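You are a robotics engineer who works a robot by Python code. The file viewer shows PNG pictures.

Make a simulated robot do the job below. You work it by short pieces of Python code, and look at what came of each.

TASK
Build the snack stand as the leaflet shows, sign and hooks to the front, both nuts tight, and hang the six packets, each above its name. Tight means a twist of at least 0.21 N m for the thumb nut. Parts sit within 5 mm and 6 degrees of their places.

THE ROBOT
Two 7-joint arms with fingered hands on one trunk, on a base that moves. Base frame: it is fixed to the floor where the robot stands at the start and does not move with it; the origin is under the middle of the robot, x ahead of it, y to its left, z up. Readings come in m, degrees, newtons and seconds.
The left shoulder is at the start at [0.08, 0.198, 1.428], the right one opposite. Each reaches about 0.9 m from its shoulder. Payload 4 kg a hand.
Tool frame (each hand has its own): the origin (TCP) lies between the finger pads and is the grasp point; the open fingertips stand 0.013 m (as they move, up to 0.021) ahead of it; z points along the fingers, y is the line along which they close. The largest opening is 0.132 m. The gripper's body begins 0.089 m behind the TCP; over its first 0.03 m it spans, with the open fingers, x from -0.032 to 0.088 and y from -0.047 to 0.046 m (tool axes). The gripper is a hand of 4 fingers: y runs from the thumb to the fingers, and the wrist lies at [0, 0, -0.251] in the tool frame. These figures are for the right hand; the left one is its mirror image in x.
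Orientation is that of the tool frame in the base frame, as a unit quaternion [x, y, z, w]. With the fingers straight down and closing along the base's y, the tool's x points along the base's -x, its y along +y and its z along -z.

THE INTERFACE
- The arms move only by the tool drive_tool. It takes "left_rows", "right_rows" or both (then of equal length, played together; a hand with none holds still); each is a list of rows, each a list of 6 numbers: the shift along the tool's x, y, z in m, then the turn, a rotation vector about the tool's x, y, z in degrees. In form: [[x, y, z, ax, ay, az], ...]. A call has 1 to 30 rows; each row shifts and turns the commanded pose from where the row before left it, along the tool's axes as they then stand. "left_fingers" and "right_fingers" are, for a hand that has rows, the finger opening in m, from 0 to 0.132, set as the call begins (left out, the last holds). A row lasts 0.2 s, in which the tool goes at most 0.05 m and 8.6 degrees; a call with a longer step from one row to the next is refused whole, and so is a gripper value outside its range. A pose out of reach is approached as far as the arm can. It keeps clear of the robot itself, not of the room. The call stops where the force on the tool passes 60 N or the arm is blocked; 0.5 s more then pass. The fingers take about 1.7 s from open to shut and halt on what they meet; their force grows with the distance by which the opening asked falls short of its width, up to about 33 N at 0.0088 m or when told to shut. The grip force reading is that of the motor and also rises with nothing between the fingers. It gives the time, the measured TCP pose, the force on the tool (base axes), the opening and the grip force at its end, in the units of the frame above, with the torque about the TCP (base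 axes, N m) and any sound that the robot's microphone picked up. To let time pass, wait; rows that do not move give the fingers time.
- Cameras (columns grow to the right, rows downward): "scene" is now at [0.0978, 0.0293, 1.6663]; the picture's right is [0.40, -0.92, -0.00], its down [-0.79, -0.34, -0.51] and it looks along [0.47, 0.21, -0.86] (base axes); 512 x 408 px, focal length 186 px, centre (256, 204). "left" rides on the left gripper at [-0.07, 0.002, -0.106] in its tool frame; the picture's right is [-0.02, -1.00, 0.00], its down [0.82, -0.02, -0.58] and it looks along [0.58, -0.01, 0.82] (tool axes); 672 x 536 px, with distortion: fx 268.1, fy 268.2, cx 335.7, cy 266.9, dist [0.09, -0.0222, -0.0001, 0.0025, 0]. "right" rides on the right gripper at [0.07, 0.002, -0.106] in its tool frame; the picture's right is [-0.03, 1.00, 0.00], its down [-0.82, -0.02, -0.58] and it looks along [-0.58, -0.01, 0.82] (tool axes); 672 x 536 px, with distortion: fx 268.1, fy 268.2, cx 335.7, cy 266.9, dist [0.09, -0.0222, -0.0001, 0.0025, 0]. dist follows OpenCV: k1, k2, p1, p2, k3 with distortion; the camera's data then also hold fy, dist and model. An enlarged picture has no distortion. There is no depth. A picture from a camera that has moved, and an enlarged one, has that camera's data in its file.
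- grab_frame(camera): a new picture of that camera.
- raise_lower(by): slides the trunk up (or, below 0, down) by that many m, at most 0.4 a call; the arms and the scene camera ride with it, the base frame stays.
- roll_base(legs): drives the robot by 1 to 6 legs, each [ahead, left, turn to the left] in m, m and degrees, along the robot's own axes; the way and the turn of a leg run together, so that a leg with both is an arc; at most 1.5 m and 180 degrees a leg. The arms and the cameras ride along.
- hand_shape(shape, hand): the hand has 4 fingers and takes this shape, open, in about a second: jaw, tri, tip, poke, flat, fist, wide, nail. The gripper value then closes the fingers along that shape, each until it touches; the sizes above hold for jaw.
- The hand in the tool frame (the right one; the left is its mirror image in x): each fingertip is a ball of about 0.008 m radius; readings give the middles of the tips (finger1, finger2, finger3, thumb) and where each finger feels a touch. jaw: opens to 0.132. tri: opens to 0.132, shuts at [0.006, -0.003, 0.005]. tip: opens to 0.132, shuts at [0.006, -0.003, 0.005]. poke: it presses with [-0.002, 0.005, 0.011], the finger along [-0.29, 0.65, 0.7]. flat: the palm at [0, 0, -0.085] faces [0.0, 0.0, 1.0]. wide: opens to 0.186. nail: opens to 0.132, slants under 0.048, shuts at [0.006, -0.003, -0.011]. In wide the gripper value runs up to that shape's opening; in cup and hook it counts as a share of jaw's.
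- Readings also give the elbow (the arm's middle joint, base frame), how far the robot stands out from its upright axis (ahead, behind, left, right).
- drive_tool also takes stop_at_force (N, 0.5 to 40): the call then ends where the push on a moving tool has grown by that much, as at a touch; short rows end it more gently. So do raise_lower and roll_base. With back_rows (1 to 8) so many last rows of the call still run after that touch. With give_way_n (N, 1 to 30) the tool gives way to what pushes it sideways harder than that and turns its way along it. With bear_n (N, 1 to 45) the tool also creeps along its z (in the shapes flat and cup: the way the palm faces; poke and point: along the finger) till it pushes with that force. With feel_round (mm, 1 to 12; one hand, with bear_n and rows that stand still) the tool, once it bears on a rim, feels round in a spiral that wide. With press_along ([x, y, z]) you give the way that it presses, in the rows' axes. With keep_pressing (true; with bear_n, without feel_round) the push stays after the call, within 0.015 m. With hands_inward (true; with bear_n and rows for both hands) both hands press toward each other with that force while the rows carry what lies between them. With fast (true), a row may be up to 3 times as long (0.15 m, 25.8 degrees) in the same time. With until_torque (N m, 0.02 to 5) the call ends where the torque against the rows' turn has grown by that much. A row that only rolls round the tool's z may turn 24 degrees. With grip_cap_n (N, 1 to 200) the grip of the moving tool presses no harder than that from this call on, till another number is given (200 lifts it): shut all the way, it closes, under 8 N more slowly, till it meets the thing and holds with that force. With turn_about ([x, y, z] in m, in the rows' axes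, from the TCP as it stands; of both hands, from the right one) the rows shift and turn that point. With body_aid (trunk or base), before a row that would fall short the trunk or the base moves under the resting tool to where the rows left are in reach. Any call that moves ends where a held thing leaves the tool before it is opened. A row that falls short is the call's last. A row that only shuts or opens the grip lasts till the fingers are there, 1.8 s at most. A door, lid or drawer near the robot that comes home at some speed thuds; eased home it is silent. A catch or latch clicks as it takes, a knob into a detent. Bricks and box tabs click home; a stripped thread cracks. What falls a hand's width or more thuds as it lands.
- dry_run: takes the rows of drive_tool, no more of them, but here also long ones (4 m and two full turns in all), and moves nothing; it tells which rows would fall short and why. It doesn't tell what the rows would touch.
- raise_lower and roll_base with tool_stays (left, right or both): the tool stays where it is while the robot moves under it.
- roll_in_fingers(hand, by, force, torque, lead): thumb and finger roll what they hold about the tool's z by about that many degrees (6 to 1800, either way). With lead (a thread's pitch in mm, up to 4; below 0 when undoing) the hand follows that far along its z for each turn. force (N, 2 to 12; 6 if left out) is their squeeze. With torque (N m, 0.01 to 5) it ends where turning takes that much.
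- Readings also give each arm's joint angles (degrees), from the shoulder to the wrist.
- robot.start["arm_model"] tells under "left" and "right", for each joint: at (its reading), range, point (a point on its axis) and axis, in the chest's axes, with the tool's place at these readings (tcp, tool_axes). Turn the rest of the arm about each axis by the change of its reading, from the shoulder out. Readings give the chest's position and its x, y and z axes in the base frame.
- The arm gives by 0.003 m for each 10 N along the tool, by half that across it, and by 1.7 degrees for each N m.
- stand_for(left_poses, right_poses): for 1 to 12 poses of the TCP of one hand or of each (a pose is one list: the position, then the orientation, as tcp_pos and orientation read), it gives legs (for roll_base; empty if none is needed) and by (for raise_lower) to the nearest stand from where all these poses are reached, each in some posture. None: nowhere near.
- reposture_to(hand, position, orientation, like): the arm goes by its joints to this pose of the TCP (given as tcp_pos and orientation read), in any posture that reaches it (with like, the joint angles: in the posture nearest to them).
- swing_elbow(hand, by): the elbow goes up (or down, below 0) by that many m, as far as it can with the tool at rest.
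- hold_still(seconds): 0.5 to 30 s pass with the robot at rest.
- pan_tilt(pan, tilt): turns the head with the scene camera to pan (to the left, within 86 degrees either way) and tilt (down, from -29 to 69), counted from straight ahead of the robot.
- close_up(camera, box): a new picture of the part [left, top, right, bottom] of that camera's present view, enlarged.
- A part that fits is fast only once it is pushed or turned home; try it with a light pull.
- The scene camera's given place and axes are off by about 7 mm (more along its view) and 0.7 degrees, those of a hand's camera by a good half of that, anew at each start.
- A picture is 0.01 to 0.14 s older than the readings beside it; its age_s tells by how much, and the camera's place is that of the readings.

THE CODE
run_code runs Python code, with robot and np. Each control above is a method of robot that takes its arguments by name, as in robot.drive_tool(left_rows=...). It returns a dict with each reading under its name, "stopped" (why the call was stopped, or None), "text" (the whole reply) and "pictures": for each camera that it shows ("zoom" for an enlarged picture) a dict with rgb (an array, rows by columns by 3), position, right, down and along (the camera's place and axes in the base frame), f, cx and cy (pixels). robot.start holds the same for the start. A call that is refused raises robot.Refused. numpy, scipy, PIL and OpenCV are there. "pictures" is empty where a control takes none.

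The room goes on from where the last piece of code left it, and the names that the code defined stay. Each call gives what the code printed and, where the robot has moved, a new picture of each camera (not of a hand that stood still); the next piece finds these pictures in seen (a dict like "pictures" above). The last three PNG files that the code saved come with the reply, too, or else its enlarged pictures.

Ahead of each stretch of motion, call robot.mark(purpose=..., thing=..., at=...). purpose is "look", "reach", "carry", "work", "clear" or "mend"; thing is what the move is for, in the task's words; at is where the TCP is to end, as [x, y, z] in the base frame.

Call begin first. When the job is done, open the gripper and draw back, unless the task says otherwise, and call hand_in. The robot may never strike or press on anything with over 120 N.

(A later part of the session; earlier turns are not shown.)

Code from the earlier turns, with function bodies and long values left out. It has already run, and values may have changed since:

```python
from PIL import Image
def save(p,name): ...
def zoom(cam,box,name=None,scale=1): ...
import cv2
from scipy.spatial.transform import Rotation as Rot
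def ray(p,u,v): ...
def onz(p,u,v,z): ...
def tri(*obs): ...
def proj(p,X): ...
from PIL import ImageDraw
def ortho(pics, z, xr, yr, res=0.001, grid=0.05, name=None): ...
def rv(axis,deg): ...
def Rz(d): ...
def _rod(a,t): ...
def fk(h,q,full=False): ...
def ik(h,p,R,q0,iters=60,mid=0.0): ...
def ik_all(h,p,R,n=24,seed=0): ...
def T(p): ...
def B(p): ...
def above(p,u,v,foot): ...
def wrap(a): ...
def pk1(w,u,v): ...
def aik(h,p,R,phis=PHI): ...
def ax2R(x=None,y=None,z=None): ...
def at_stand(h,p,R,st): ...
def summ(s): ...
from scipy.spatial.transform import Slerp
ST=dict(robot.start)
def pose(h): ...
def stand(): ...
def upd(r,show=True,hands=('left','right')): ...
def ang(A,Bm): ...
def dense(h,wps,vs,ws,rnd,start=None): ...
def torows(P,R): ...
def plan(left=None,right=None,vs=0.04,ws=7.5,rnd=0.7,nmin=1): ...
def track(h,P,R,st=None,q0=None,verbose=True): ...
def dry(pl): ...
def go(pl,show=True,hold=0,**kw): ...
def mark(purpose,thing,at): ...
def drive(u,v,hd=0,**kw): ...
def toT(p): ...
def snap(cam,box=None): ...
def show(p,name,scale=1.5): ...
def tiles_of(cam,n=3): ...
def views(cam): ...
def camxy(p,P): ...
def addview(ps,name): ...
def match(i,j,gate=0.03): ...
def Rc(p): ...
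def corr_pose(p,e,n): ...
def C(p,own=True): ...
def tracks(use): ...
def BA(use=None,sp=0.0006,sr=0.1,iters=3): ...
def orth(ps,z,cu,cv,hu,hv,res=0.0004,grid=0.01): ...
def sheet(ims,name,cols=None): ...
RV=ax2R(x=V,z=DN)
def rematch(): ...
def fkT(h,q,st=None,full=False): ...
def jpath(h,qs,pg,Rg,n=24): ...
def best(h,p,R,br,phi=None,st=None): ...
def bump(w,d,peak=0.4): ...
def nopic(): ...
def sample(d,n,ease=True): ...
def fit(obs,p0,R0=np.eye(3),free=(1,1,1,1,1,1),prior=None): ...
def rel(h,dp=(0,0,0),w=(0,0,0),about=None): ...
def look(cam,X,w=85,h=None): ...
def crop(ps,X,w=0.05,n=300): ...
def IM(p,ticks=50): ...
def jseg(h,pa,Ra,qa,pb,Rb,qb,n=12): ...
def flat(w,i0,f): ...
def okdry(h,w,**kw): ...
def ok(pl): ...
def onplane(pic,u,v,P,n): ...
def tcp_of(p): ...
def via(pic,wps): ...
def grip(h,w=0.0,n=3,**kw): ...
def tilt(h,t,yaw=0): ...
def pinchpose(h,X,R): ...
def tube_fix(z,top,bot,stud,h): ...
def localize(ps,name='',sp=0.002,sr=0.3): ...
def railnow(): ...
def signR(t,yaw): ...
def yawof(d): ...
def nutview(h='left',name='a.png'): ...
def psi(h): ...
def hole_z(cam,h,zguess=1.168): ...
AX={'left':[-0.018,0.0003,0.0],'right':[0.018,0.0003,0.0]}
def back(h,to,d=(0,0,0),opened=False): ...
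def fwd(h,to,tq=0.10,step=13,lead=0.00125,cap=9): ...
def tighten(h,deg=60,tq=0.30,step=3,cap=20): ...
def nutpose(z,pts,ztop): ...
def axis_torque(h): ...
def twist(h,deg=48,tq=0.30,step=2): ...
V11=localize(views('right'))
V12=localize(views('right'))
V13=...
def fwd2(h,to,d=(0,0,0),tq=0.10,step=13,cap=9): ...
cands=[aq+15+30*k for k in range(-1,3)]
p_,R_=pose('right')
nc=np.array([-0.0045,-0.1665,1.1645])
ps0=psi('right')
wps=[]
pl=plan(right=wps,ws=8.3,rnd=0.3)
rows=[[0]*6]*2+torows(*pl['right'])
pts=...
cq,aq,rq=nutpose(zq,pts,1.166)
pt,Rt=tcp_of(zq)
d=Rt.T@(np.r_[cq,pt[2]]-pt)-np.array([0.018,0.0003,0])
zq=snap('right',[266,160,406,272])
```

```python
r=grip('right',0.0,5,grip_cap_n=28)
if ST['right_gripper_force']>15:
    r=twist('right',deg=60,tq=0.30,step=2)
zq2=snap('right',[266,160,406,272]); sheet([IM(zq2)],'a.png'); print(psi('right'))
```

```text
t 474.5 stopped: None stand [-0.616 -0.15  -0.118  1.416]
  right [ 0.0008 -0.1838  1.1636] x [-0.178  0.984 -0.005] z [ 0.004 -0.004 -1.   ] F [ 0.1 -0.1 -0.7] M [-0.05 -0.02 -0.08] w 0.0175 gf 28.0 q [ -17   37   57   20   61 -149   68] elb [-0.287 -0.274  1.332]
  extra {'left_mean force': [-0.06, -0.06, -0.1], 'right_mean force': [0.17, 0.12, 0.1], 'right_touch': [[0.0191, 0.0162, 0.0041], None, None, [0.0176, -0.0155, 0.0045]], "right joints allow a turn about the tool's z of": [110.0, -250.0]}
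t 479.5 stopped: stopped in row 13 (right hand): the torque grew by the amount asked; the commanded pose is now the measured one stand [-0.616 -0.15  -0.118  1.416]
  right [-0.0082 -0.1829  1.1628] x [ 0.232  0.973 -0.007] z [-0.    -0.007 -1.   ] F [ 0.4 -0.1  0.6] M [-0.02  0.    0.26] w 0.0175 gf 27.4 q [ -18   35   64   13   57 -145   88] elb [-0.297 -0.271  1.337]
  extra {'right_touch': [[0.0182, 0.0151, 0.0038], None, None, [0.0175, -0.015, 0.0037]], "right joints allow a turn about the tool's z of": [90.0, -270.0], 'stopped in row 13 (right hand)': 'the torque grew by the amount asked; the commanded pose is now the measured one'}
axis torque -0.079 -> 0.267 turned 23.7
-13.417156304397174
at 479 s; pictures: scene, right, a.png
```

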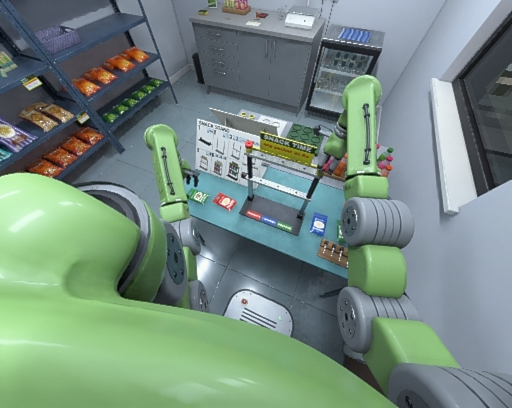

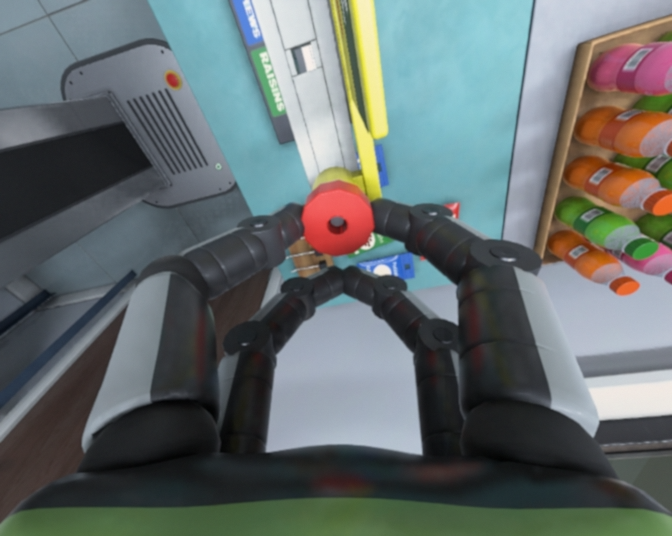

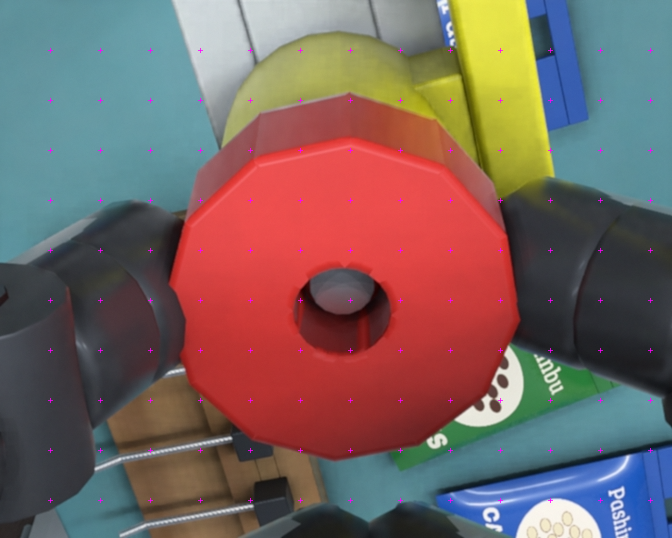

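```python
pts=[(350,139),(446,165),(504,236),(519,322),(492,395),(424,443),(339,460),(253,440),(189,373),(170,289),(187,211),(256,157)]
cq2,aq2,rq2=nutpose(zq2,pts,1.166); print('nut turned',(aq-aq2)%30)
r=upd(robot.drive_tool(right_rows=[[0,0,0,0,0,1.0]]*4+[[0]*6]*2,until_torque=0.12,turn_about=AX['right']),hands=('right',)); print(axis_torque('right'),psi('right'))
zq3=snap('right',[266,160,406,272]); sheet([IM(zq3)],'a.png')
```

```text
centre [-0.0029 -0.1653] R 0.01586547476440531 corner angle mod 30 11.694958569143843
nut turned 13.290747280778682
t 481.2 stopped: None stand [-0.616 -0.15  -0.118  1.416]
  right [-0.0083 -0.1837  1.1638] x [ 0.3    0.954 -0.007] z [ 0.002 -0.008 -1.   ] F [ 1.4  0.8 -0.6] M [-0.05 -0.    0.27] w 0.0175 gf 27.6 q [ -18   34   65   12   57 -144   92] elb [-0.297 -0.274  1.339]
  extra {'left_mean force': [0.03, -0.11, -0.11], 'right_mean force': [1.11, 1.06, 0.17], 'right_touch': [[0.0186, 0.0156, 0.0044], None, None, [0.0194, -0.0153, 0.0035]], "right joints allow a turn about the tool's z of": [80.0, -280.0]}
0.289 -17.471669698468688
at 481 s; pictures: scene, right, a.png
```

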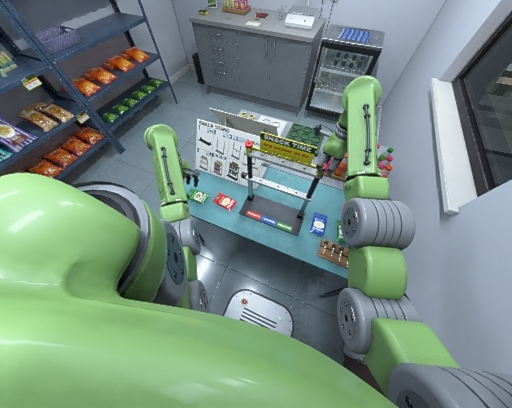

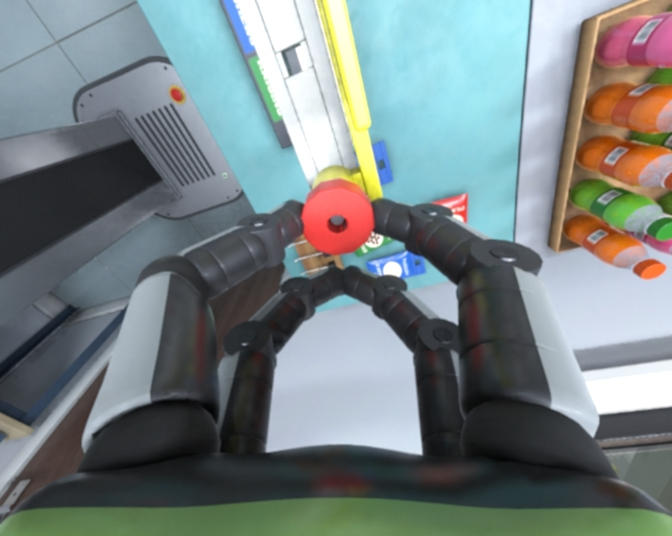

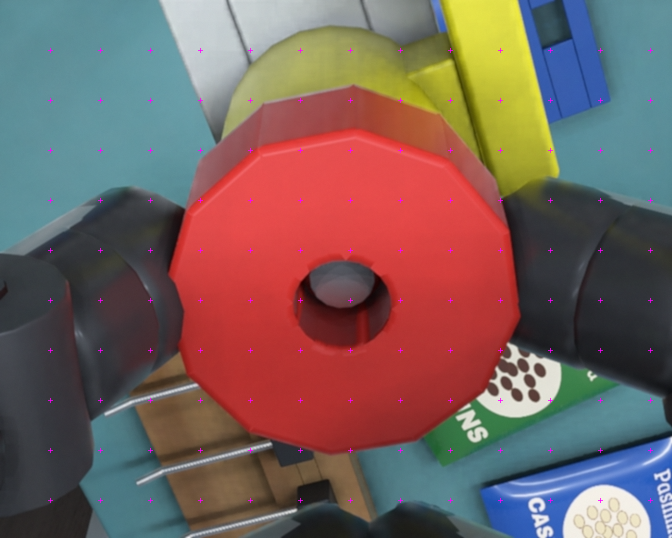

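```python
pts=[(354,130),(449,160),(505,228),(520,314),(490,388),(420,439),(333,454),(250,432),(187,364),(170,279),(190,211),(259,149)]
cq3,aq3,rq3=nutpose(zq3,pts,1.166); print('nut turned',(aq2-aq3)%30)
ts=[]
for k in range(3):
    upd(robot.hold_still(seconds=0.5),False); ts.append(axis_torque('right'))
print(ts)
zq4=snap('right',[266,160,406,272]); sheet([IM(zq4)],'a.png')
```

```text
centre [-0.004  -0.1646] R 0.015835121183019513 corner angle mod 30 6.86424326693669
nut turned 4.830715302207153
[0.25, 0.273, 0.268]
at 483 s; pictures: scene, a.png
```

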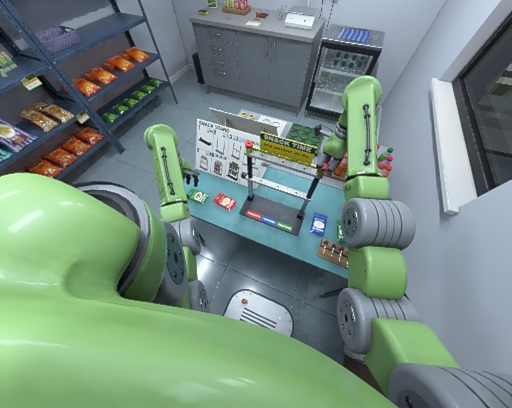

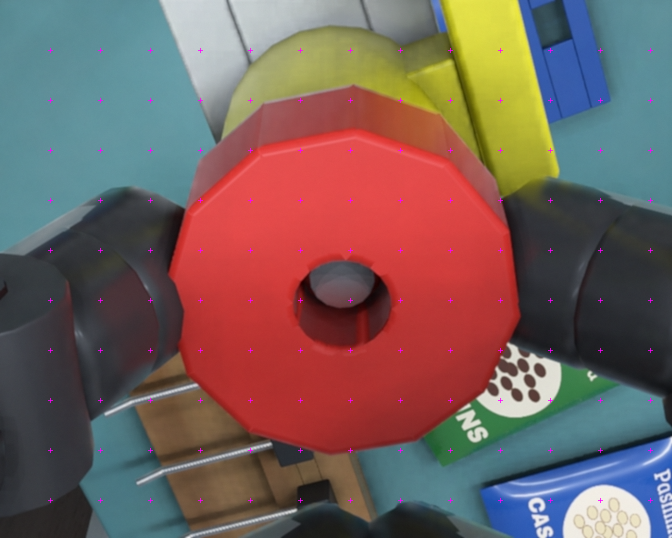

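```python
r=upd(robot.drive_tool(right_rows=[[0,0,0,0,0,1.0]]*4+[[0]*6]*3,until_torque=0.12,turn_about=AX['right']),hands=('right',)); print(axis_torque('right'),psi('right'))
zq5=snap('right',[266,160,406,272]); sheet([IM(zq5)],'a.png')
print([k for k in r if 'sound' in k or 'heard' in k], r['text'][-400:])
```

```text
t 485.4 stopped: None stand [-0.616 -0.151 -0.118  1.414]
  right [-0.009  -0.1828  1.1634] x [ 0.368  0.93  -0.005] z [ 0.001 -0.006 -1.   ] F [-0.3 -0.  -0.8] M [-0.04 -0.    0.17] w 0.0174 gf 27.8 q [ -18   35   64   12   58 -145   97] elb [-0.298 -0.273  1.337]
  extra {'left_mean force': [0.04, -0.22, -0.1], 'right_mean force': [0.86, -0.64, 0.25], 'right_touch': [[0.0179, 0.015, 0.0035], None, None, [0.0177, -0.0155, 0.0039]], "right joints allow a turn about the tool's z of": [80.0, -280.0]}
0.165 -21.62326691185927
[] 97.0]
right_elbow: [0.3299, 0.0602, 1.3374]
right joints allow a turn about the tool's z of: [80.0, -280.0]
trunk travel left (down, up): [-0.826, 0.014]
robot x, y, heading: [-0.0111, 0.1204, 10.5]
stands out: [0.676, 0.275, 0.52, 0.281]
chest position: [-0.0053, 0.1226, 1.4137]
chest axes: [[0.9836, 0.1802, -0.0027], [-0.1803, 0.9836, -0.0011], [0.0025, 0.0015, 1.0]]
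head pan, tilt: [23.6, 59.0]
at 485 s; pictures: scene, right, a.png
```

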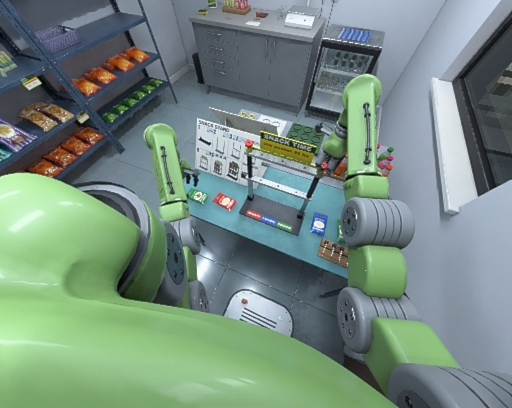

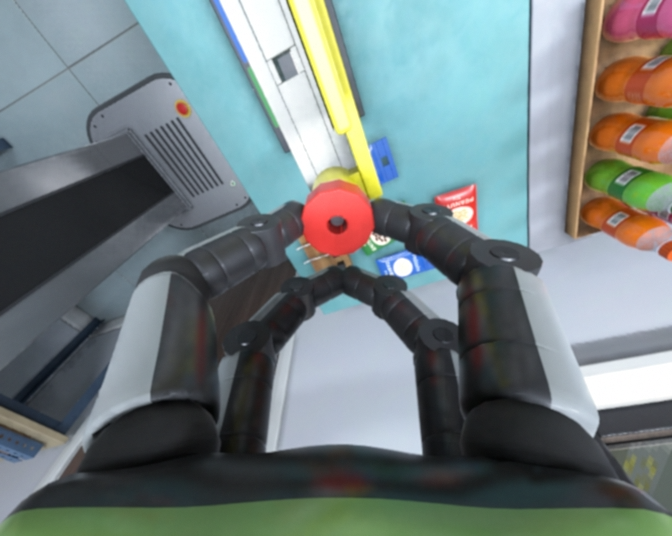

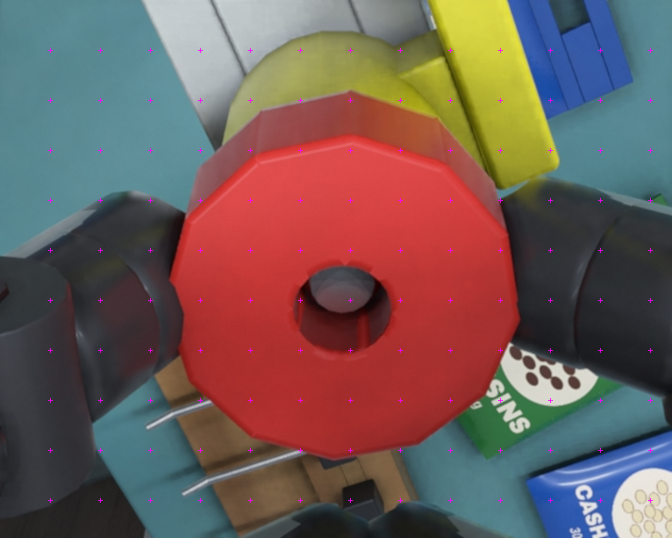

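```python
ts=[]
for k in range(5):
    r=upd(robot.hold_still(seconds=0.5),False); ts.append(axis_torque('right'))
print(ts, np.mean(ts)); print(r['text'])
```

```text
[0.215, 0.186, 0.19, 0.186, 0.175] 0.19039999999999999
clock: 488.0
left_tcp_pos: [0.3053, 0.6502, 1.0385]
left_orientation: [0.639, 0.77, 0.001, 0.001]
left_ft_force: [0.2, 0.0, 0.3]
left_mean force: [-0.34, 0.03, -0.05]
left_ft_torque: [0.04, 0.03, 0.01]
left_grip_width: 0.047
left_gripper_force: 0.1
left_shape: tip
left_fingertips: [[-0.0183, 0.0302, 0.0039], [0.0177, 0.0297, 0.0044], [0.0183, -0.0301, 0.0052], [-0.0182, -0.031, 0.0042]]
left_joint angles: [39.5, -17.3, 82.5, 45.5, 56.6, -143.3, 17.2]
left_elbow: [0.1091, 0.4205, 1.2184]
right_tcp_pos: [0.5975, 0.2016, 1.1634]
right_orientation: [0.772, 0.635, -0.001, 0.003]
right_ft_force: [0.9, 0.3, -0.1]
right_mean force: [0.84, -0.01, 0.04]
right_ft_torque: [-0.01, 0.02, 0.16]
right_grip_width: 0.0174
right_gripper_force: 27.7
right_shape: jaw
right_fingertips: [[0.0177, 0.0191, 0.0038], [-0.018, 0.0076, 0.0038], [-0.0177, -0.0033, 0.0039], [0.0188, -0.0184, 0.0046]]
right_touch: [[0.018, 0.0148, 0.0036], -, -, [0.0181, -0.0161, 0.0041]]
right_joint angles: [-17.6, 34.7, 64.4, 12.4, 57.7, -145.3, 97.0]
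right_elbow: [0.3299, 0.0602, 1.3374]
trunk travel left (down, up): [-0.826, 0.014]
robot x, y, heading: [-0.0111, 0.1204, 10.5]
stands out: [0.676, 0.275, 0.52, 0.281]
chest position: [-0.0053, 0.1226, 1.4137]
chest axes: [[0.9836, 0.1802, -0.0027], [-0.1802, 0.9836, -0.0011], [0.0025, 0.0016, 1.0]]
head pan, tilt: [23.6, 59.0]
at 488 s; pictures: scene
```

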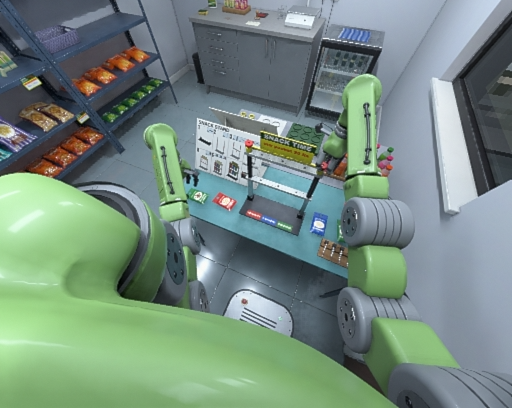

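```python
def corner(z,guess_c,zt=1.166):
    "corner angle from the outline of the top face, by a search"
    return None
p0=psi('right')
r=upd(robot.drive_tool(right_rows=[[0,0,0,0,0,1.0]]*24,until_torque=0.14,turn_about=AX['right']),hands=('right',)); print(axis_torque('right'),p0-psi('right'))
ts=[]
for k in range(3):
    r=upd(robot.hold_still(seconds=0.5),False); ts.append(axis_torque('right'))
print(ts)
zq6=snap('right',[266,160,406,272]); sheet([IM(zq6)],'a.png')
```

```text
t 489.4 stopped: stopped in row 5 (right hand): the torque grew by the amount asked; the commanded pose is now the measured one stand [-0.616 -0.151 -0.118  1.414]
  right [-0.0112 -0.1815  1.1636] x [ 0.414  0.91  -0.008] z [-0.003 -0.008 -1.   ] F [ 1.9  0.4 -0.2] M [-0.01  0.01  0.29] w 0.0173 gf 28.2 q [ -18   35   65   11   57 -145  100] elb [-0.298 -0.273  1.339]
  extra {'right_touch': [[0.0175, 0.0148, 0.0038], None, None, [0.0176, -0.0153, 0.0045]], "right joints allow a turn about the tool's z of": [70.0, -280.0], 'stopped in row 5 (right hand)': 'the torque grew by the amount asked; the commanded pose is now the measured one'}
0.318 2.8456609777029556
[0.318, 0.353, 0.361]
at 491 s; pictures: scene, a.png
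```

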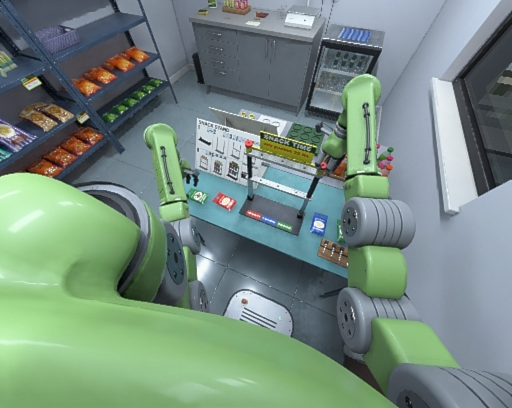

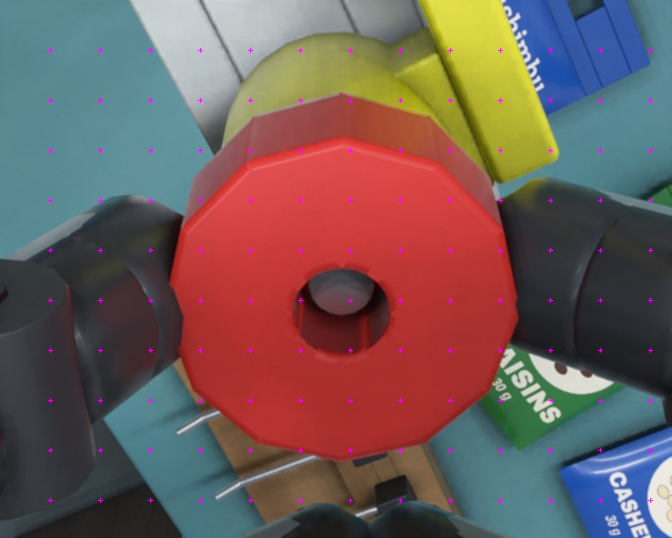

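```python
import os,glob
print(sorted(glob.glob('*.png')))
ims=[IM(crop(V11,[-0.125,-0.345,0.785],0.13,660),0),IM(crop(V13,[-0.125,-0.40,0.785],0.26,660),0)]
sheet(ims,'a.png')
z1=snap('scene',[195,120,255,180]); sheet([IM(z1,0)],'b.png')
```

```text
['a.png', 'b.png', 'c.png', 'z.png']
at 491 s; pictures: a.png, b.png
```

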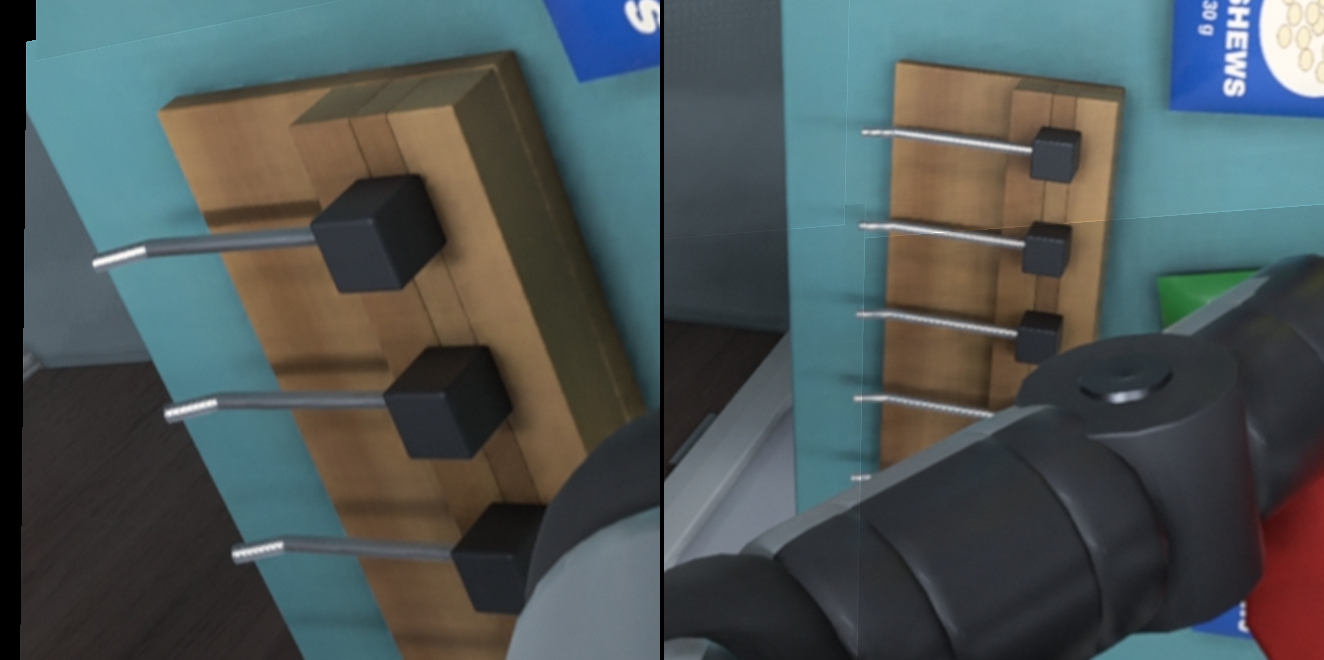

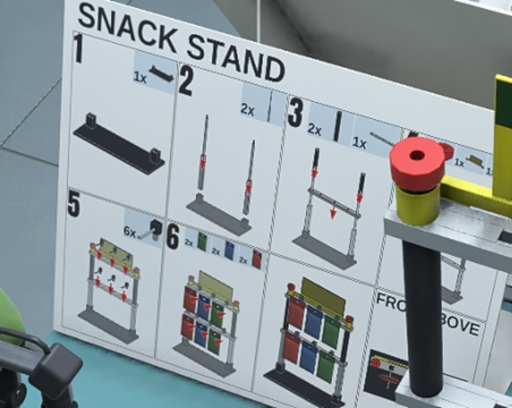

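```python
def RH(t=23,yaw=0):
    c,s=np.cos(np.radians(t)),np.sin(np.radians(t)); return Rz(yaw)@ax2R(x=[-c,0,-s],z=[s,0,-c])
NP=np.array([-0.018,0,0.005])
def hp(X,R): return (np.array(X)-R@NP,R)
tg={'r1':([-0.1035,-0.325,0.786],-2.5),'r6':([-0.1115,-0.514,0.786],-2.5),'lL':([0,0.067,0.973],0),'lR':([0,-0.109,0.973],0),'uL':([0,0.067,1.165],0),'uR':([0,-0.109,1.165],0)}
for st in ([-0.616,-0.151,0,1.414],[-0.58,-0.15,0,1.414],[-0.58,-0.10,0,1.414],[-0.55,-0.10,0,1.414],[-0.58,-0.05,0,1.414]):
    print(st)
    for k,(X_,y_) in tg.items(): print('  ',k,summ(at_stand('right',*hp(X_,RH(23,y_)),st)))
print(ST['right_joint angles'])
```

```text
[-0.616, -0.151, 0, 1.414]
   r1  +[-36..-12]m7 -[-36..-12]m48
   r6  -[-36..-12]m54
   lL  +[-16..-8]m25 -[-16..-8]m28
   lR  +[-8..12]m29 -[-8..12]m56
   uL  +[8..20]m40 -[8..20]m40
   uR  +[12..40]m31 -[12..40]m31
[-0.58, -0.15, 0, 1.414]
   r1  +[-36..-12]m7 -[-40..-12]m41
   r6  -[-36..-12]m47
   lL  +[-12..0]m30 -[-12..0]m34
   lR  +[-8..16]m30 -[-8..16]m56
   uL  +[8..28]m34 -[8..28]m34
   uR  +[20..40]m24 -[20..40]m24
[-0.58, -0.1, 0, 1.414]
   r1  +[-20..-12]m3 -[-40..-12]m41
   r6  -[-36..-12]m54
   lL  +[-12..4]m30 -[-12..4]m49
   lR  +[-8..16]m30 -[-8..16]m54
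   uL  +[12..32]m34 -[12..32]m34
   uR  +[24..40]m21 -[24..40]m21
[-0.55, -0.1, 0, 1.414]
   r1  +[-16..-12]m3 -[-40..-12]m37
   r6  -[-36..-12]m48
   lL  +[-8..8]m34 -[-8..8]m45
   lR  +[-4..20]m31 -[-4..20]m51
   uL  +[12..36]m32 -[12..36]m32
   uR  +[28..40]m18 -[28..40]m18
[-0.58, -0.05, 0, 1.414]
   r1  -[-40..-12]m42
   r6  -[-32..-16]m47
   lL  +[-8..12]m31 -[-8..12]m53
   lR  +[-4..20]m27 -[-4..20]m53
   uL  +[12..36]m29 -[12..36]m29
   uR  +[28..40]m20 -[28..40]m20
[-17.8, 34.6, 65.3, 11.3, 57.2, -144.8, 99.6]
at 491 s; pictures: none, as the robot has not moved
```

```python
def hand_pts(h,w):
    "spheres (x,y,z,r) in the tool frame"
    S=[]
    for sx in(1,-1):
        for sy in(1,-1):
            pl_=np.array([[0.018*sx,sy*(w/2+0.008),0.005,0.008],[0.018*sx,sy*(0.025+0.45*w),-0.015,0.011],[0.018*sx,sy*(0.049+0.2*w),-0.047,0.012],[0.018*sx,sy*0.035,-0.09,0.013]])
            for i in range(3):
                for s in np.linspace(0,1,6)[:-1]: S.append(pl_[i]+(pl_[i+1]-pl_[i])*s)
    for z in(-0.10,-0.12,-0.14):
        for x in(-0.02,0,0.02):
            for y in(-0.032,0,0.032): S.append([x,y,z,0.016])
    for y in(-0.015,0.015):
        S+= [[0.072,y,-0.118,0.024],[0.05,y,-0.125,0.02],[-0.027,y,-0.135,0.02]]
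    S+=[[0,0,-0.17,0.045],[0,0,-0.21,0.055],[0,0,-0.251,0.067]]
    S=np.array(S,float)
    if h=='left': S[:,0]*=-1
    return S
ENV={'table':([-0.21,-0.58,0.72],[0.26,0.53,0.751]),'plate':([-0.115,-0.20,0.751],[0.03,0.16,0.763]),
 'lrail':([-0.016,-0.183,0.9455],[0.014,0.141,0.959]),'urail':([-0.017,-0.183,1.11],[0.014,0.141,1.1235]),
 'postL':([-0.012,0.112,0.76],[0.012,0.137,1.147]),'postR':([-0.015,-0.178,0.76],[0.010,-0.153,1.147]),
 'nutL':([-0.016,0.108,1.147],[0.016,0.141,1.167]),'nutR':([-0.02,-0.182,1.147],[0.013,-0.149,1.167]),
 'sign':([0.014,-0.127,1.135],[0.023,0.085,1.216]),'rack':([-0.165,-0.54,0.751],[-0.08,-0.30,0.760]),'rackbar':([-0.123,-0.535,0.751],[-0.092,-0.305,0.773]),
 'leaflet':([0.075,0.125,0.751],[0.25,0.55,1.013]),'crate':([0.31,-0.6,0.70],[0.6,-0.1,0.98])}
def boxd(P,lo,hi):
    q=np.maximum(np.array(lo)-P,P-np.array(hi)); return np.linalg.norm(np.maximum(q,0),axis=1)+np.minimum(q.max(1),0)
def clear(h,P,R,w,extra=None,skip=(),lim=0.03,sub=2):
    S=hand_pts(h,w); S=S if extra is None else np.r_[S,extra]; out={}
    n=len(P); sl=Slerp(range(n),Rot.from_matrix(np.array(R))) if n>1 else None
    for s in (np.linspace(0,n-1,(n-1)*sub+1) if n>1 else [0]):
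        p=np.array([np.interp(s,range(n),np.array(P)[:,k]) for k in range(3)]); Rm=sl(s).as_matrix() if sl else R[0]
        Wp=p+S[:,:3]@Rm.T
        for k,(lo,hi) in ENV.items():
            if k in skip: continue
            d=boxd(Wp,lo,hi)-S[:,3]; i=d.argmin()
            if d[i]<out.get(k,(lim,))[0]: out[k]=(d[i],s,S[i,:3])
    print('  clearance:',{k:'%.0fmm@%.1f %s'%(v[0]*1000,v[1],np.round(v[2],3)) for k,v in out.items()})
    return out
for k,(X_,y_) in tg.items():
    p_,R_=hp(X_ if k[0]!='u' else np.array(X_)-[0,0,0.028],RH(23,y_)); print(k); clear('right',[p_],[R_],0.012)
HK=[np.array(x) for x in [(-0.1035,-0.325,0.791),(-0.105,-0.363,0.791),(-0.1065,-0.401,0.791),(-0.108,-0.438,0.791),(-0.110,-0.476,0.791),(-0.1115,-0.514,0.791)]]
p_,R_=pose('right'); RK=RH(23,-2.5)
w=[(p_-R_[:,0]*0.03+[0,0,0.004],R_),([-0.05,-0.28,1.12],Rz(10)@RV),([-0.10,-0.325,0.95],RH(15,-20)),hp(HK[0]+[0,0,0.025],RK)]
pl=plan(right=w,vs=0.04,ws=8); dry(pl); clear('right',*pl['right'],0.042)
```

```text
r1
  clearance: {'table': '13mm@0.0 [0.018 0.014 0.005]', 'rack': '4mm@0.0 [0.018 0.014 0.005]', 'rackbar': '5mm@0.0 [0.018 0.014 0.005]'}
r6
  clearance: {'table': '13mm@0.0 [0.018 0.014 0.005]', 'rack': '4mm@0.0 [0.018 0.014 0.005]', 'rackbar': '5mm@0.0 [-0.018  0.014  0.005]'}
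lL
  clearance: {'lrail': '6mm@0.0 [-0.018  0.014  0.005]', 'urail': '10mm@0.0 [-0.027 -0.015 -0.135]', 'postL': '-8mm@0.0 [-0.018  0.043 -0.034]'}
lR
  clearance: {'lrail': '6mm@0.0 [-0.018  0.014  0.005]', 'urail': '10mm@0.0 [-0.027 -0.015 -0.135]', 'postR': '-11mm@0.0 [-0.018 -0.043 -0.034]'}
uL
  clearance: {'urail': '6mm@0.0 [-0.018  0.014  0.005]', 'postL': '6mm@0.0 [-0.018  0.03  -0.015]', 'nutL': '-9mm@0.0 [-0.018  0.039 -0.028]', 'sign': '6mm@0.0 [-0.018  0.014  0.005]'}
uR
  clearance: {'urail': '6mm@0.0 [-0.018  0.014  0.005]', 'postR': '5mm@0.0 [-0.018 -0.03  -0.015]', 'nutR': '-10mm@0.0 [-0.018 -0.039 -0.028]', 'sign': '6mm@0.0 [-0.018  0.014  0.005]'}
right ok, least margin 11 at 2 end q [ -5 -23  40  68  17 -73 -61] phi [16, 16, 16, 16, 16, 16, 16, 16, 16, 16, 16, 16, 12, 8, 4, -4, -8, -12]
18 rows; dry: every row is in reach
right fingertips at the last pose, as now bent (base frame): [[0.496, 0.06, 0.801], [0.53, 0.053, 0.815], [0.532, 0.043, 0.815], [0.501, 0.022, 0.801]]
  clearance: {'urail': '27mm@0.5 [0.018 0.029 0.005]', 'postR': '8mm@0.5 [0.018 0.029 0.005]', 'nutR': '-1mm@0.5 [0.018 0.029 0.005]', 'rackbar': '25mm@18.0 [ 0.018 -0.029  0.005]'}
at 491 s; pictures: scene
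```

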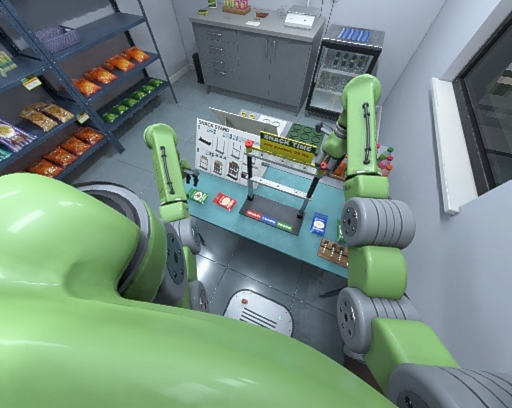

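```python
def toolplane(p,u,v,x):
    pt,Rt=tcp_of(p); o,d=ray(C(p),u,v); o=Rt.T@(o-pt); d=Rt.T@d; return o+d*(x-o[0])/d[0]
def toolview(ps,x=0.029,res=0.0002):
    "picture of the plane x=const of the tool frame: columns y, rows z"
    pt,Rt=tcp_of(ps[0]); ys=np.arange(-0.08,0.08,res); zs=np.arange(0.02,-0.08,-res); Y,Z=np.meshgrid(ys,zs)
    P=pt+np.c_[np.full(Y.size,x),Y.ravel(),Z.ravel()]@Rt.T; out=np.zeros(Y.shape+(3,),np.uint8)
    for p in sorted([C(p) for p in ps],key=lambda p:p['f']):
        uv=proj(p,P).astype(np.float32); h,ww=p['rgb'].shape[:2]; m=((uv[:,0]>=0)&(uv[:,0]<ww-1)&(uv[:,1]>=0)&(uv[:,1]<h-1)).reshape(Y.shape)
        out[m]=cv2.remap(p['rgb'],uv[:,0].reshape(Y.shape),uv[:,1].reshape(Y.shape),cv2.INTER_CUBIC)[m]
    im=Image.fromarray((255*(out/255)**0.6).astype(np.uint8)); d=ImageDraw.Draw(im,'RGBA')
    for y in np.arange(-0.08,0.081,0.01): d.line([((y+0.08)/res,0),((y+0.08)/res,im.height)],fill=(255,255,0,60)); d.text(((y+0.08)/res+2,2),'%.0f'%(y*1000),fill=(255,255,0,255))
    for z in np.arange(0.02,-0.081,-0.01): d.line([(0,(0.02-z)/res),(im.width,(0.02-z)/res)],fill=(255,255,0,60)); d.text((2,(0.02-z)/res),'%.0f'%(z*1000),fill=(255,255,0,255))
    return im
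sheet([toolview(V13,0.028),toolview(V12,0.028),toolview(V13,0.018),toolview(V12,0.018)],'a.png',2)
```

```text
at 491 s; pictures: a.png
```

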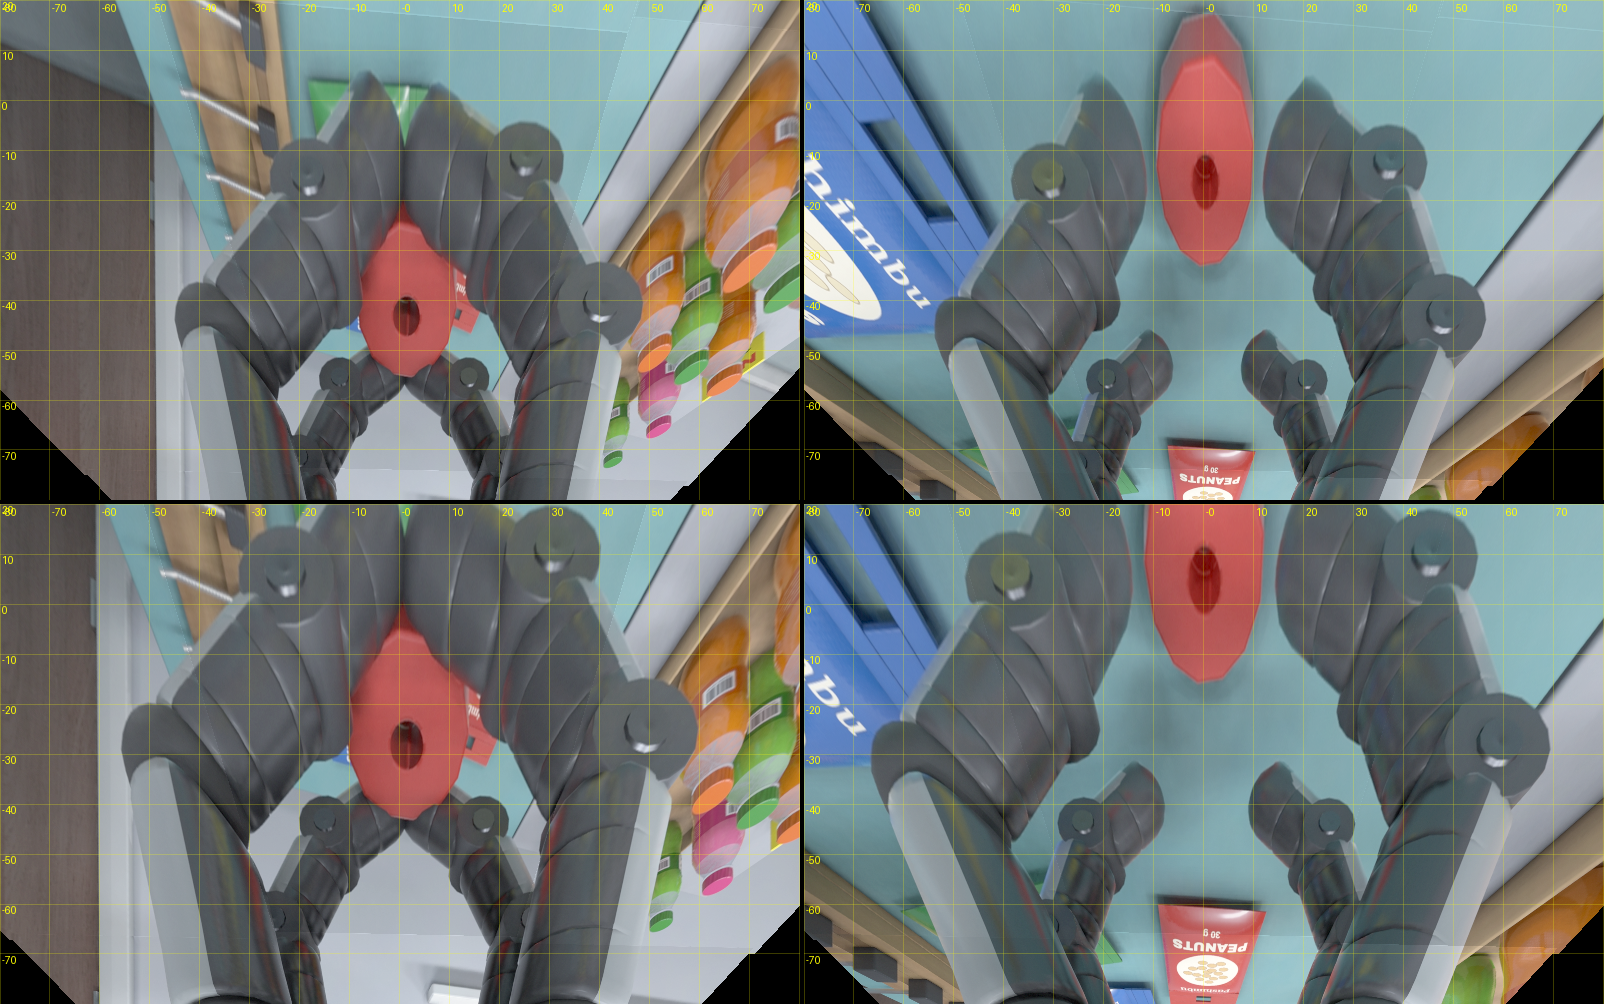

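```python
ca=crop(V11,[-0.125,-0.325,0.77],0.12,660); cb=crop(V13,[-0.125,-0.325,0.77],0.12,660); cc=crop(look('scene',[-0.125,-0.325,0.77],40),[-0.125,-0.325,0.77],0.12,660)
sheet([IM(ca),IM(cb),IM(cc)],'a.png')
cd=crop(look('scene',[0,0.124,1.05],60),[0,0.124,1.05],0.24,660); sheet([IM(cd)],'b.png'); nopic()
```

```text
at 491 s; pictures: a.png, b.png, z.png
```

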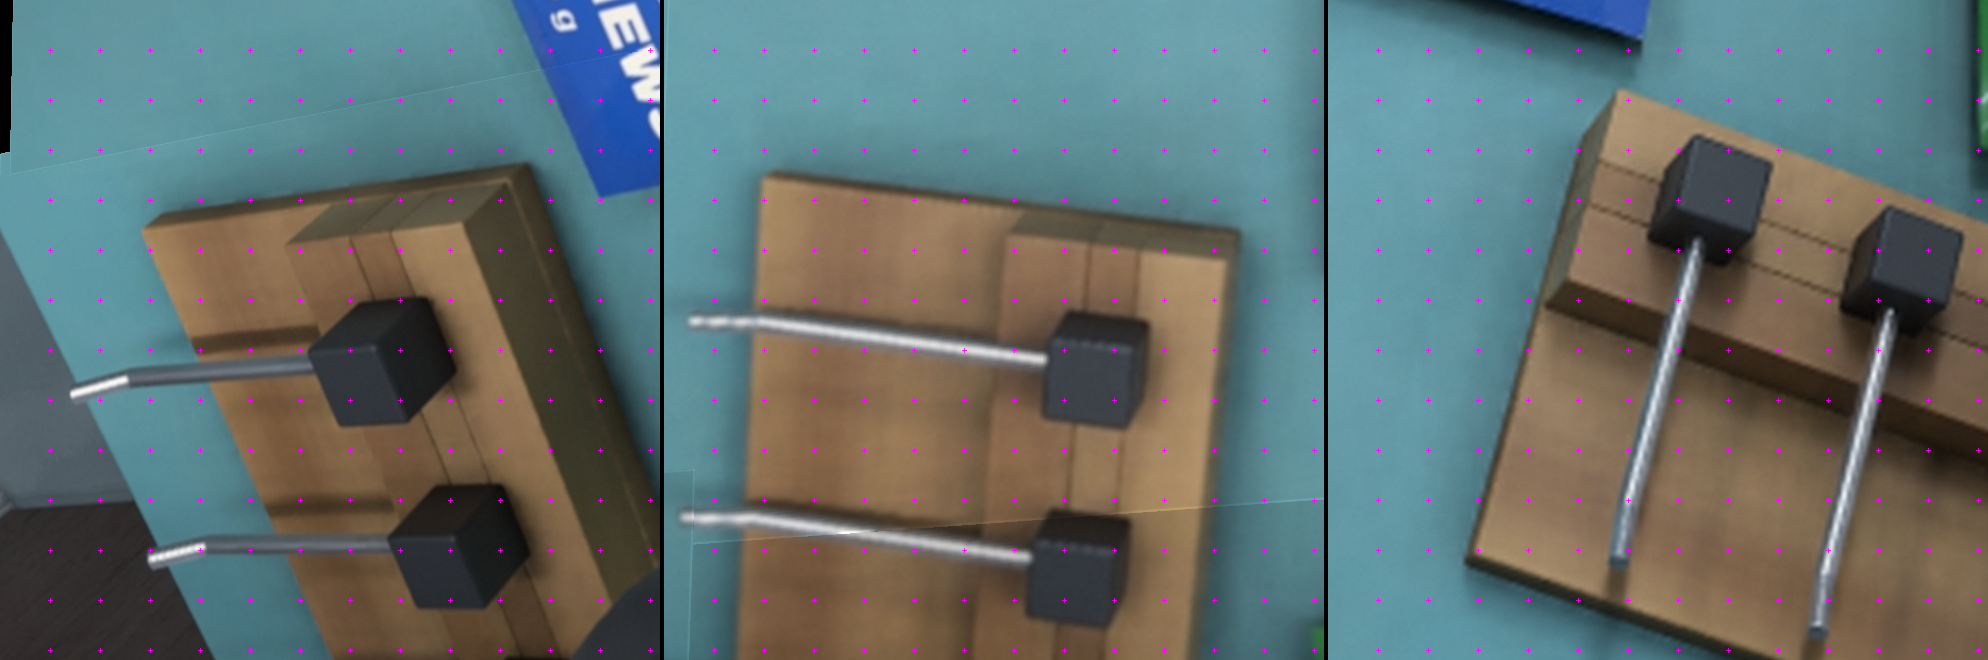

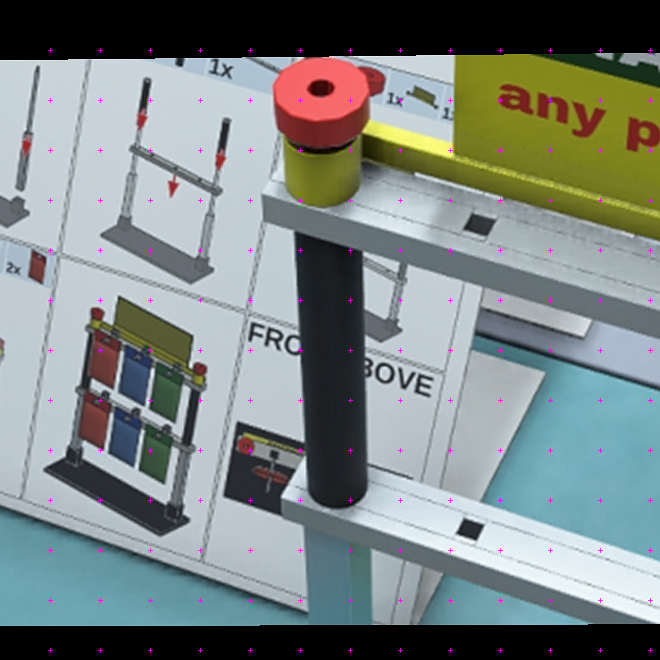

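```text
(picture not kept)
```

```python
def tri2(obs):
    A=np.zeros((3,3)); b=np.zeros(3); rs=[ray(C(p) if p['cam']!='none' else p,u,v) for p,u,v in obs]
    for o,d in rs: d=d/np.linalg.norm(d); M_=np.eye(3)-np.outer(d,d); A+=M_; b+=M_@o
    X_=np.linalg.solve(A,b); return X_,np.round([1000*np.linalg.norm(np.cross(X_-o,d/np.linalg.norm(d))) for o,d in rs],2)
o2=664;o3=1328
for nm,obs in {'board top FL':[(ca,143,232),(cb,763-o2,179),(cc,1466-o3,561)],
  'bar top FL':[(ca,287,243),(cb,1005-o2,236),(cc,1567-o3,280)],'bar top BL':[(ca,463,222),(cb,1227-o2,261),(cc,1618-o3,89)],
  'head top FL':[(ca,309,349),(cb,1049-o2,340),(cc,1674-o3,202)],'head top BL':[(ca,376,346),(cb,1134-o2,346),(cc,1697-o3,135)],
  'head top FR':[(ca,339,426),(cb,1042-o2,418),(cc,1749-o3,229)],'head top BR':[(ca,408,424),(cb,1129-o2,428),(cc,1773-o3,161)],
  'wire tip':[(ca,72,395),(cb,689-o2,321),(cc,1619-o3,563)],'wire bend':[(ca,128,381),(cb,760-o2,322)]}.items():
    print(nm,*tri2(obs))
print('board bottom FL (z=.751)',onz(ca,160,213,0.751))
print('tube width',(365-303)*0.24/660, (362-296)*0.24/660*0.93)
```

```text
board top FL [-0.1731 -0.3036  0.7564] [0.82 0.61 1.15]
bar top FL [-0.1226 -0.3058  0.7734] [0.31 0.4  0.16]
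bar top BL [-0.0828 -0.3072  0.7737] [0.06 0.11 0.06]
head top FL [-0.1103 -0.3182  0.7922] [0.4  0.78 0.47]
head top BL [-0.0958 -0.3191  0.7917] [0.1  0.42 0.32]
head top FR [-0.111  -0.3327  0.7927] [0.36 0.54 0.53]
head top BR [-0.0961 -0.334   0.7921] [0.18 0.34 0.16]
wire tip [-0.1775 -0.3228  0.7877] [0.13 0.2  0.11]
wire bend [-0.165  -0.323   0.7843] [0.1 0.1]
board bottom FL (z=.751) [-0.1726 -0.3031  0.751 ]
tube width 0.022545454545454546 0.022320000000000003
at 491 s; pictures: none, as the robot has not moved
```

```python
def hand_pts(h,w,w2=None):
    "spheres (x,y,z,r) in the tool frame; w: camera pair, w2: the other pair"
    S=[]
    for sx,ww in((1,w),(-1,w if w2 is None else w2)):
        for sy in(1,-1):
            th=0.004 if (sx==1 and sy==-1) else 0
            pl_=np.array([[0.018*sx,sy*(ww/2+0.008),0.005,0.008],[0.018*sx,sy*(0.0235+0.48*ww-th),-0.013,0.0085],[0.018*sx,sy*(0.039+0.32*ww-th),-0.042,0.0098],[0.018*sx,sy*0.035,-0.09,0.012]])
            for i in range(3):
                for s in np.linspace(0,1,7)[:-1]: S.append(pl_[i]+(pl_[i+1]-pl_[i])*s)
    for z in(-0.10,-0.12,-0.14):
        for x in(-0.02,0,0.02):
            for y in(-0.032,0,0.032): S.append([x,y,z,0.016])
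    for y in(-0.015,0.015):
        S+= [[0.072,y,-0.118,0.024],[0.05,y,-0.125,0.02],[-0.027,y,-0.135,0.02]]
    S+=[[0,0,-0.17,0.045],[0,0,-0.21,0.055],[0,0,-0.251,0.067]]
    S=np.array(S,float)
    if h=='left': S[:,0]*=-1
    return S
for k in('postL','postR','nutL','nutR'): ENV.pop(k,None)
ENV['rack']=([-0.175,-0.54,0.751],[-0.08,-0.30,0.757]); ENV['rackbar']=([-0.1228,-0.535,0.751],[-0.083,-0.305,0.7735])
CYL={'postL':((0.001,0.1243),0.0113,0.76,1.11),'postR':((-0.003,-0.166),0.0113,0.76,1.11),'ringL':((0.001,0.1243),0.013,1.12,1.15),'ringR':((-0.003,-0.166),0.013,1.12,1.15),
     'nutL':((0.001,0.1243),0.016,1.152,1.166),'nutR':((-0.003,-0.166),0.016,1.152,1.166)}
def cyld(P,c,r,z0,z1):
    q=np.c_[np.linalg.norm(P[:,:2]-np.array(c),axis=1)-r,np.maximum(z0-P[:,2],P[:,2]-z1)]; return np.linalg.norm(np.maximum(q,0),axis=1)+np.minimum(q.max(1),0)
def clear(h,P,R,w,w2=None,extra=None,skip=(),lim=0.02,sub=3,quiet=False):
    S=hand_pts(h,w,w2); S=S if extra is None else np.r_[S,extra]; out={}
    n=len(P); sl=Slerp(range(n),Rot.from_matrix(np.array(R))) if n>1 else None
    for s in (np.linspace(0,n-1,(n-1)*sub+1) if n>1 else [0]):
        p=np.array([np.interp(s,range(n),np.array(P)[:,k]) for k in range(3)]); Rm=sl(s).as_matrix() if sl else R[0]
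        Wp=p+S[:,:3]@Rm.T
        for k,g in list(ENV.items())+list(CYL.items()):
            if k in skip: continue
            d=(boxd(Wp,*g) if len(g)==2 else cyld(Wp,*g))-S[:,3]; i=d.argmin()
            if d[i]<out.get(k,(lim,))[0]: out[k]=(d[i],s,S[i,:3])
    if not quiet: print('  clearance:','; '.join('%s %.0fmm@%.1f %s'%(k,v[0]*1000,v[1],np.round(v[2]*1000).astype(int)) for k,v in out.items()))
    return out
for t in(27,32):
  for k,X_ in (('lL',[0,0.067,0.9735]),('lR',[-0.002,-0.109,0.9735]),('uL',[0,0.067,1.138]),('uR',[-0.002,-0.109,1.138])):
    p_,R_=hp(X_,RH(t,-0.7)); print(t,k,end=''); clear('right',[p_],[R_],0.019,0.019,lim=0.008)
V15=localize(views('right')); nopic()
HK=[np.array([-0.1033,-0.326,0.792])+k*np.array([-0.0016,-0.0377,0]) for k in range(6)]
p_,R_=pose('right'); RK=RH(28,-2.5)
w=[(p_-R_[:,0]*0.035+[0,0,0.004],R_),([-0.06,-0.28,1.11],Rz(10)@RV),([-0.11,-0.325,0.95],RH(18,-22)),hp(HK[0]+[0,0.002,0.024],RK)]
pl=plan(right=w,vs=0.04,ws=8); dry(pl); _=clear('right',*pl['right'],0.038)
```

```text
27 lL  clearance: lrail 7mm@0.0 [-18  18   5]; postL 3mm@0.0 [-18  41 -32]
27 lR  clearance: lrail 7mm@0.0 [-18  18   5]; postR 2mm@0.0 [-18 -41 -32]
27 uL  clearance: urail 6mm@0.0 [-18  18   5]; sign 6mm@0.0 [-18  18   5]; ringL 5mm@0.0 [-18  33 -13]; nutL -1mm@0.0 [-18  39 -28]
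27 uR  clearance: urail 6mm@0.0 [-18  18   5]; sign 8mm@0.0 [-18  18   5]; ringR 5mm@0.0 [-18 -33 -13]; nutR -2mm@0.0 [-18 -39 -28]
32 lL  clearance: lrail 6mm@0.0 [18 18  5]; postL 5mm@0.0 [-18  39 -28]
32 lR  clearance: lrail 7mm@0.0 [-18  18   5]; postR 4mm@0.0 [-18 -39 -28]
32 uL  clearance: urail 5mm@0.0 [18 18  5]; sign 6mm@0.0 [-18  18   5]; ringL 5mm@0.0 [-18  33 -13]; nutL 0mm@0.0 [-18  39 -28]
32 uR  clearance: urail 6mm@0.0 [-18  18   5]; sign 8mm@0.0 [-18  18   5]; ringR 5mm@0.0 [-18 -33 -13]; nutR -0mm@0.0 [-18 -39 -28]
localize right 136 of 166 [ 0.26  1.32  0.41  0.08 -0.02 -0.08]
right ok, least margin 11 at 2 end q [ -6 -22  31  76  14 -67 -62] phi [16, 16, 16, 16, 16, 16, 16, 16, 16, 16, 16, 16, 12, 8, 4, -4, -8, -12]
18 rows; dry: every row is in reach
right fingertips at the last pose, as now bent (base frame): [[0.497, 0.061, 0.798], [0.53, 0.054, 0.815], [0.531, 0.044, 0.815], [0.502, 0.023, 0.798]]
  clearance: ringR 7mm@0.0 [18 27  5]; nutR 2mm@0.0 [18 27  5]
at 491 s; pictures: scene, z.png
```

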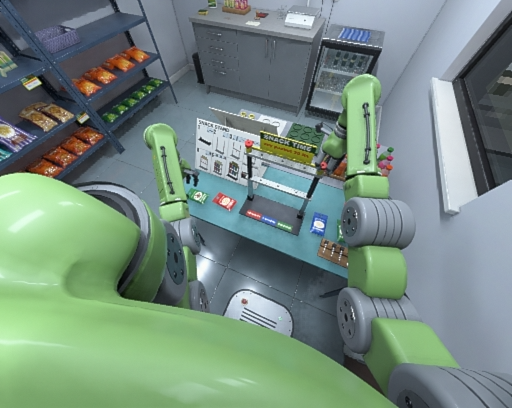

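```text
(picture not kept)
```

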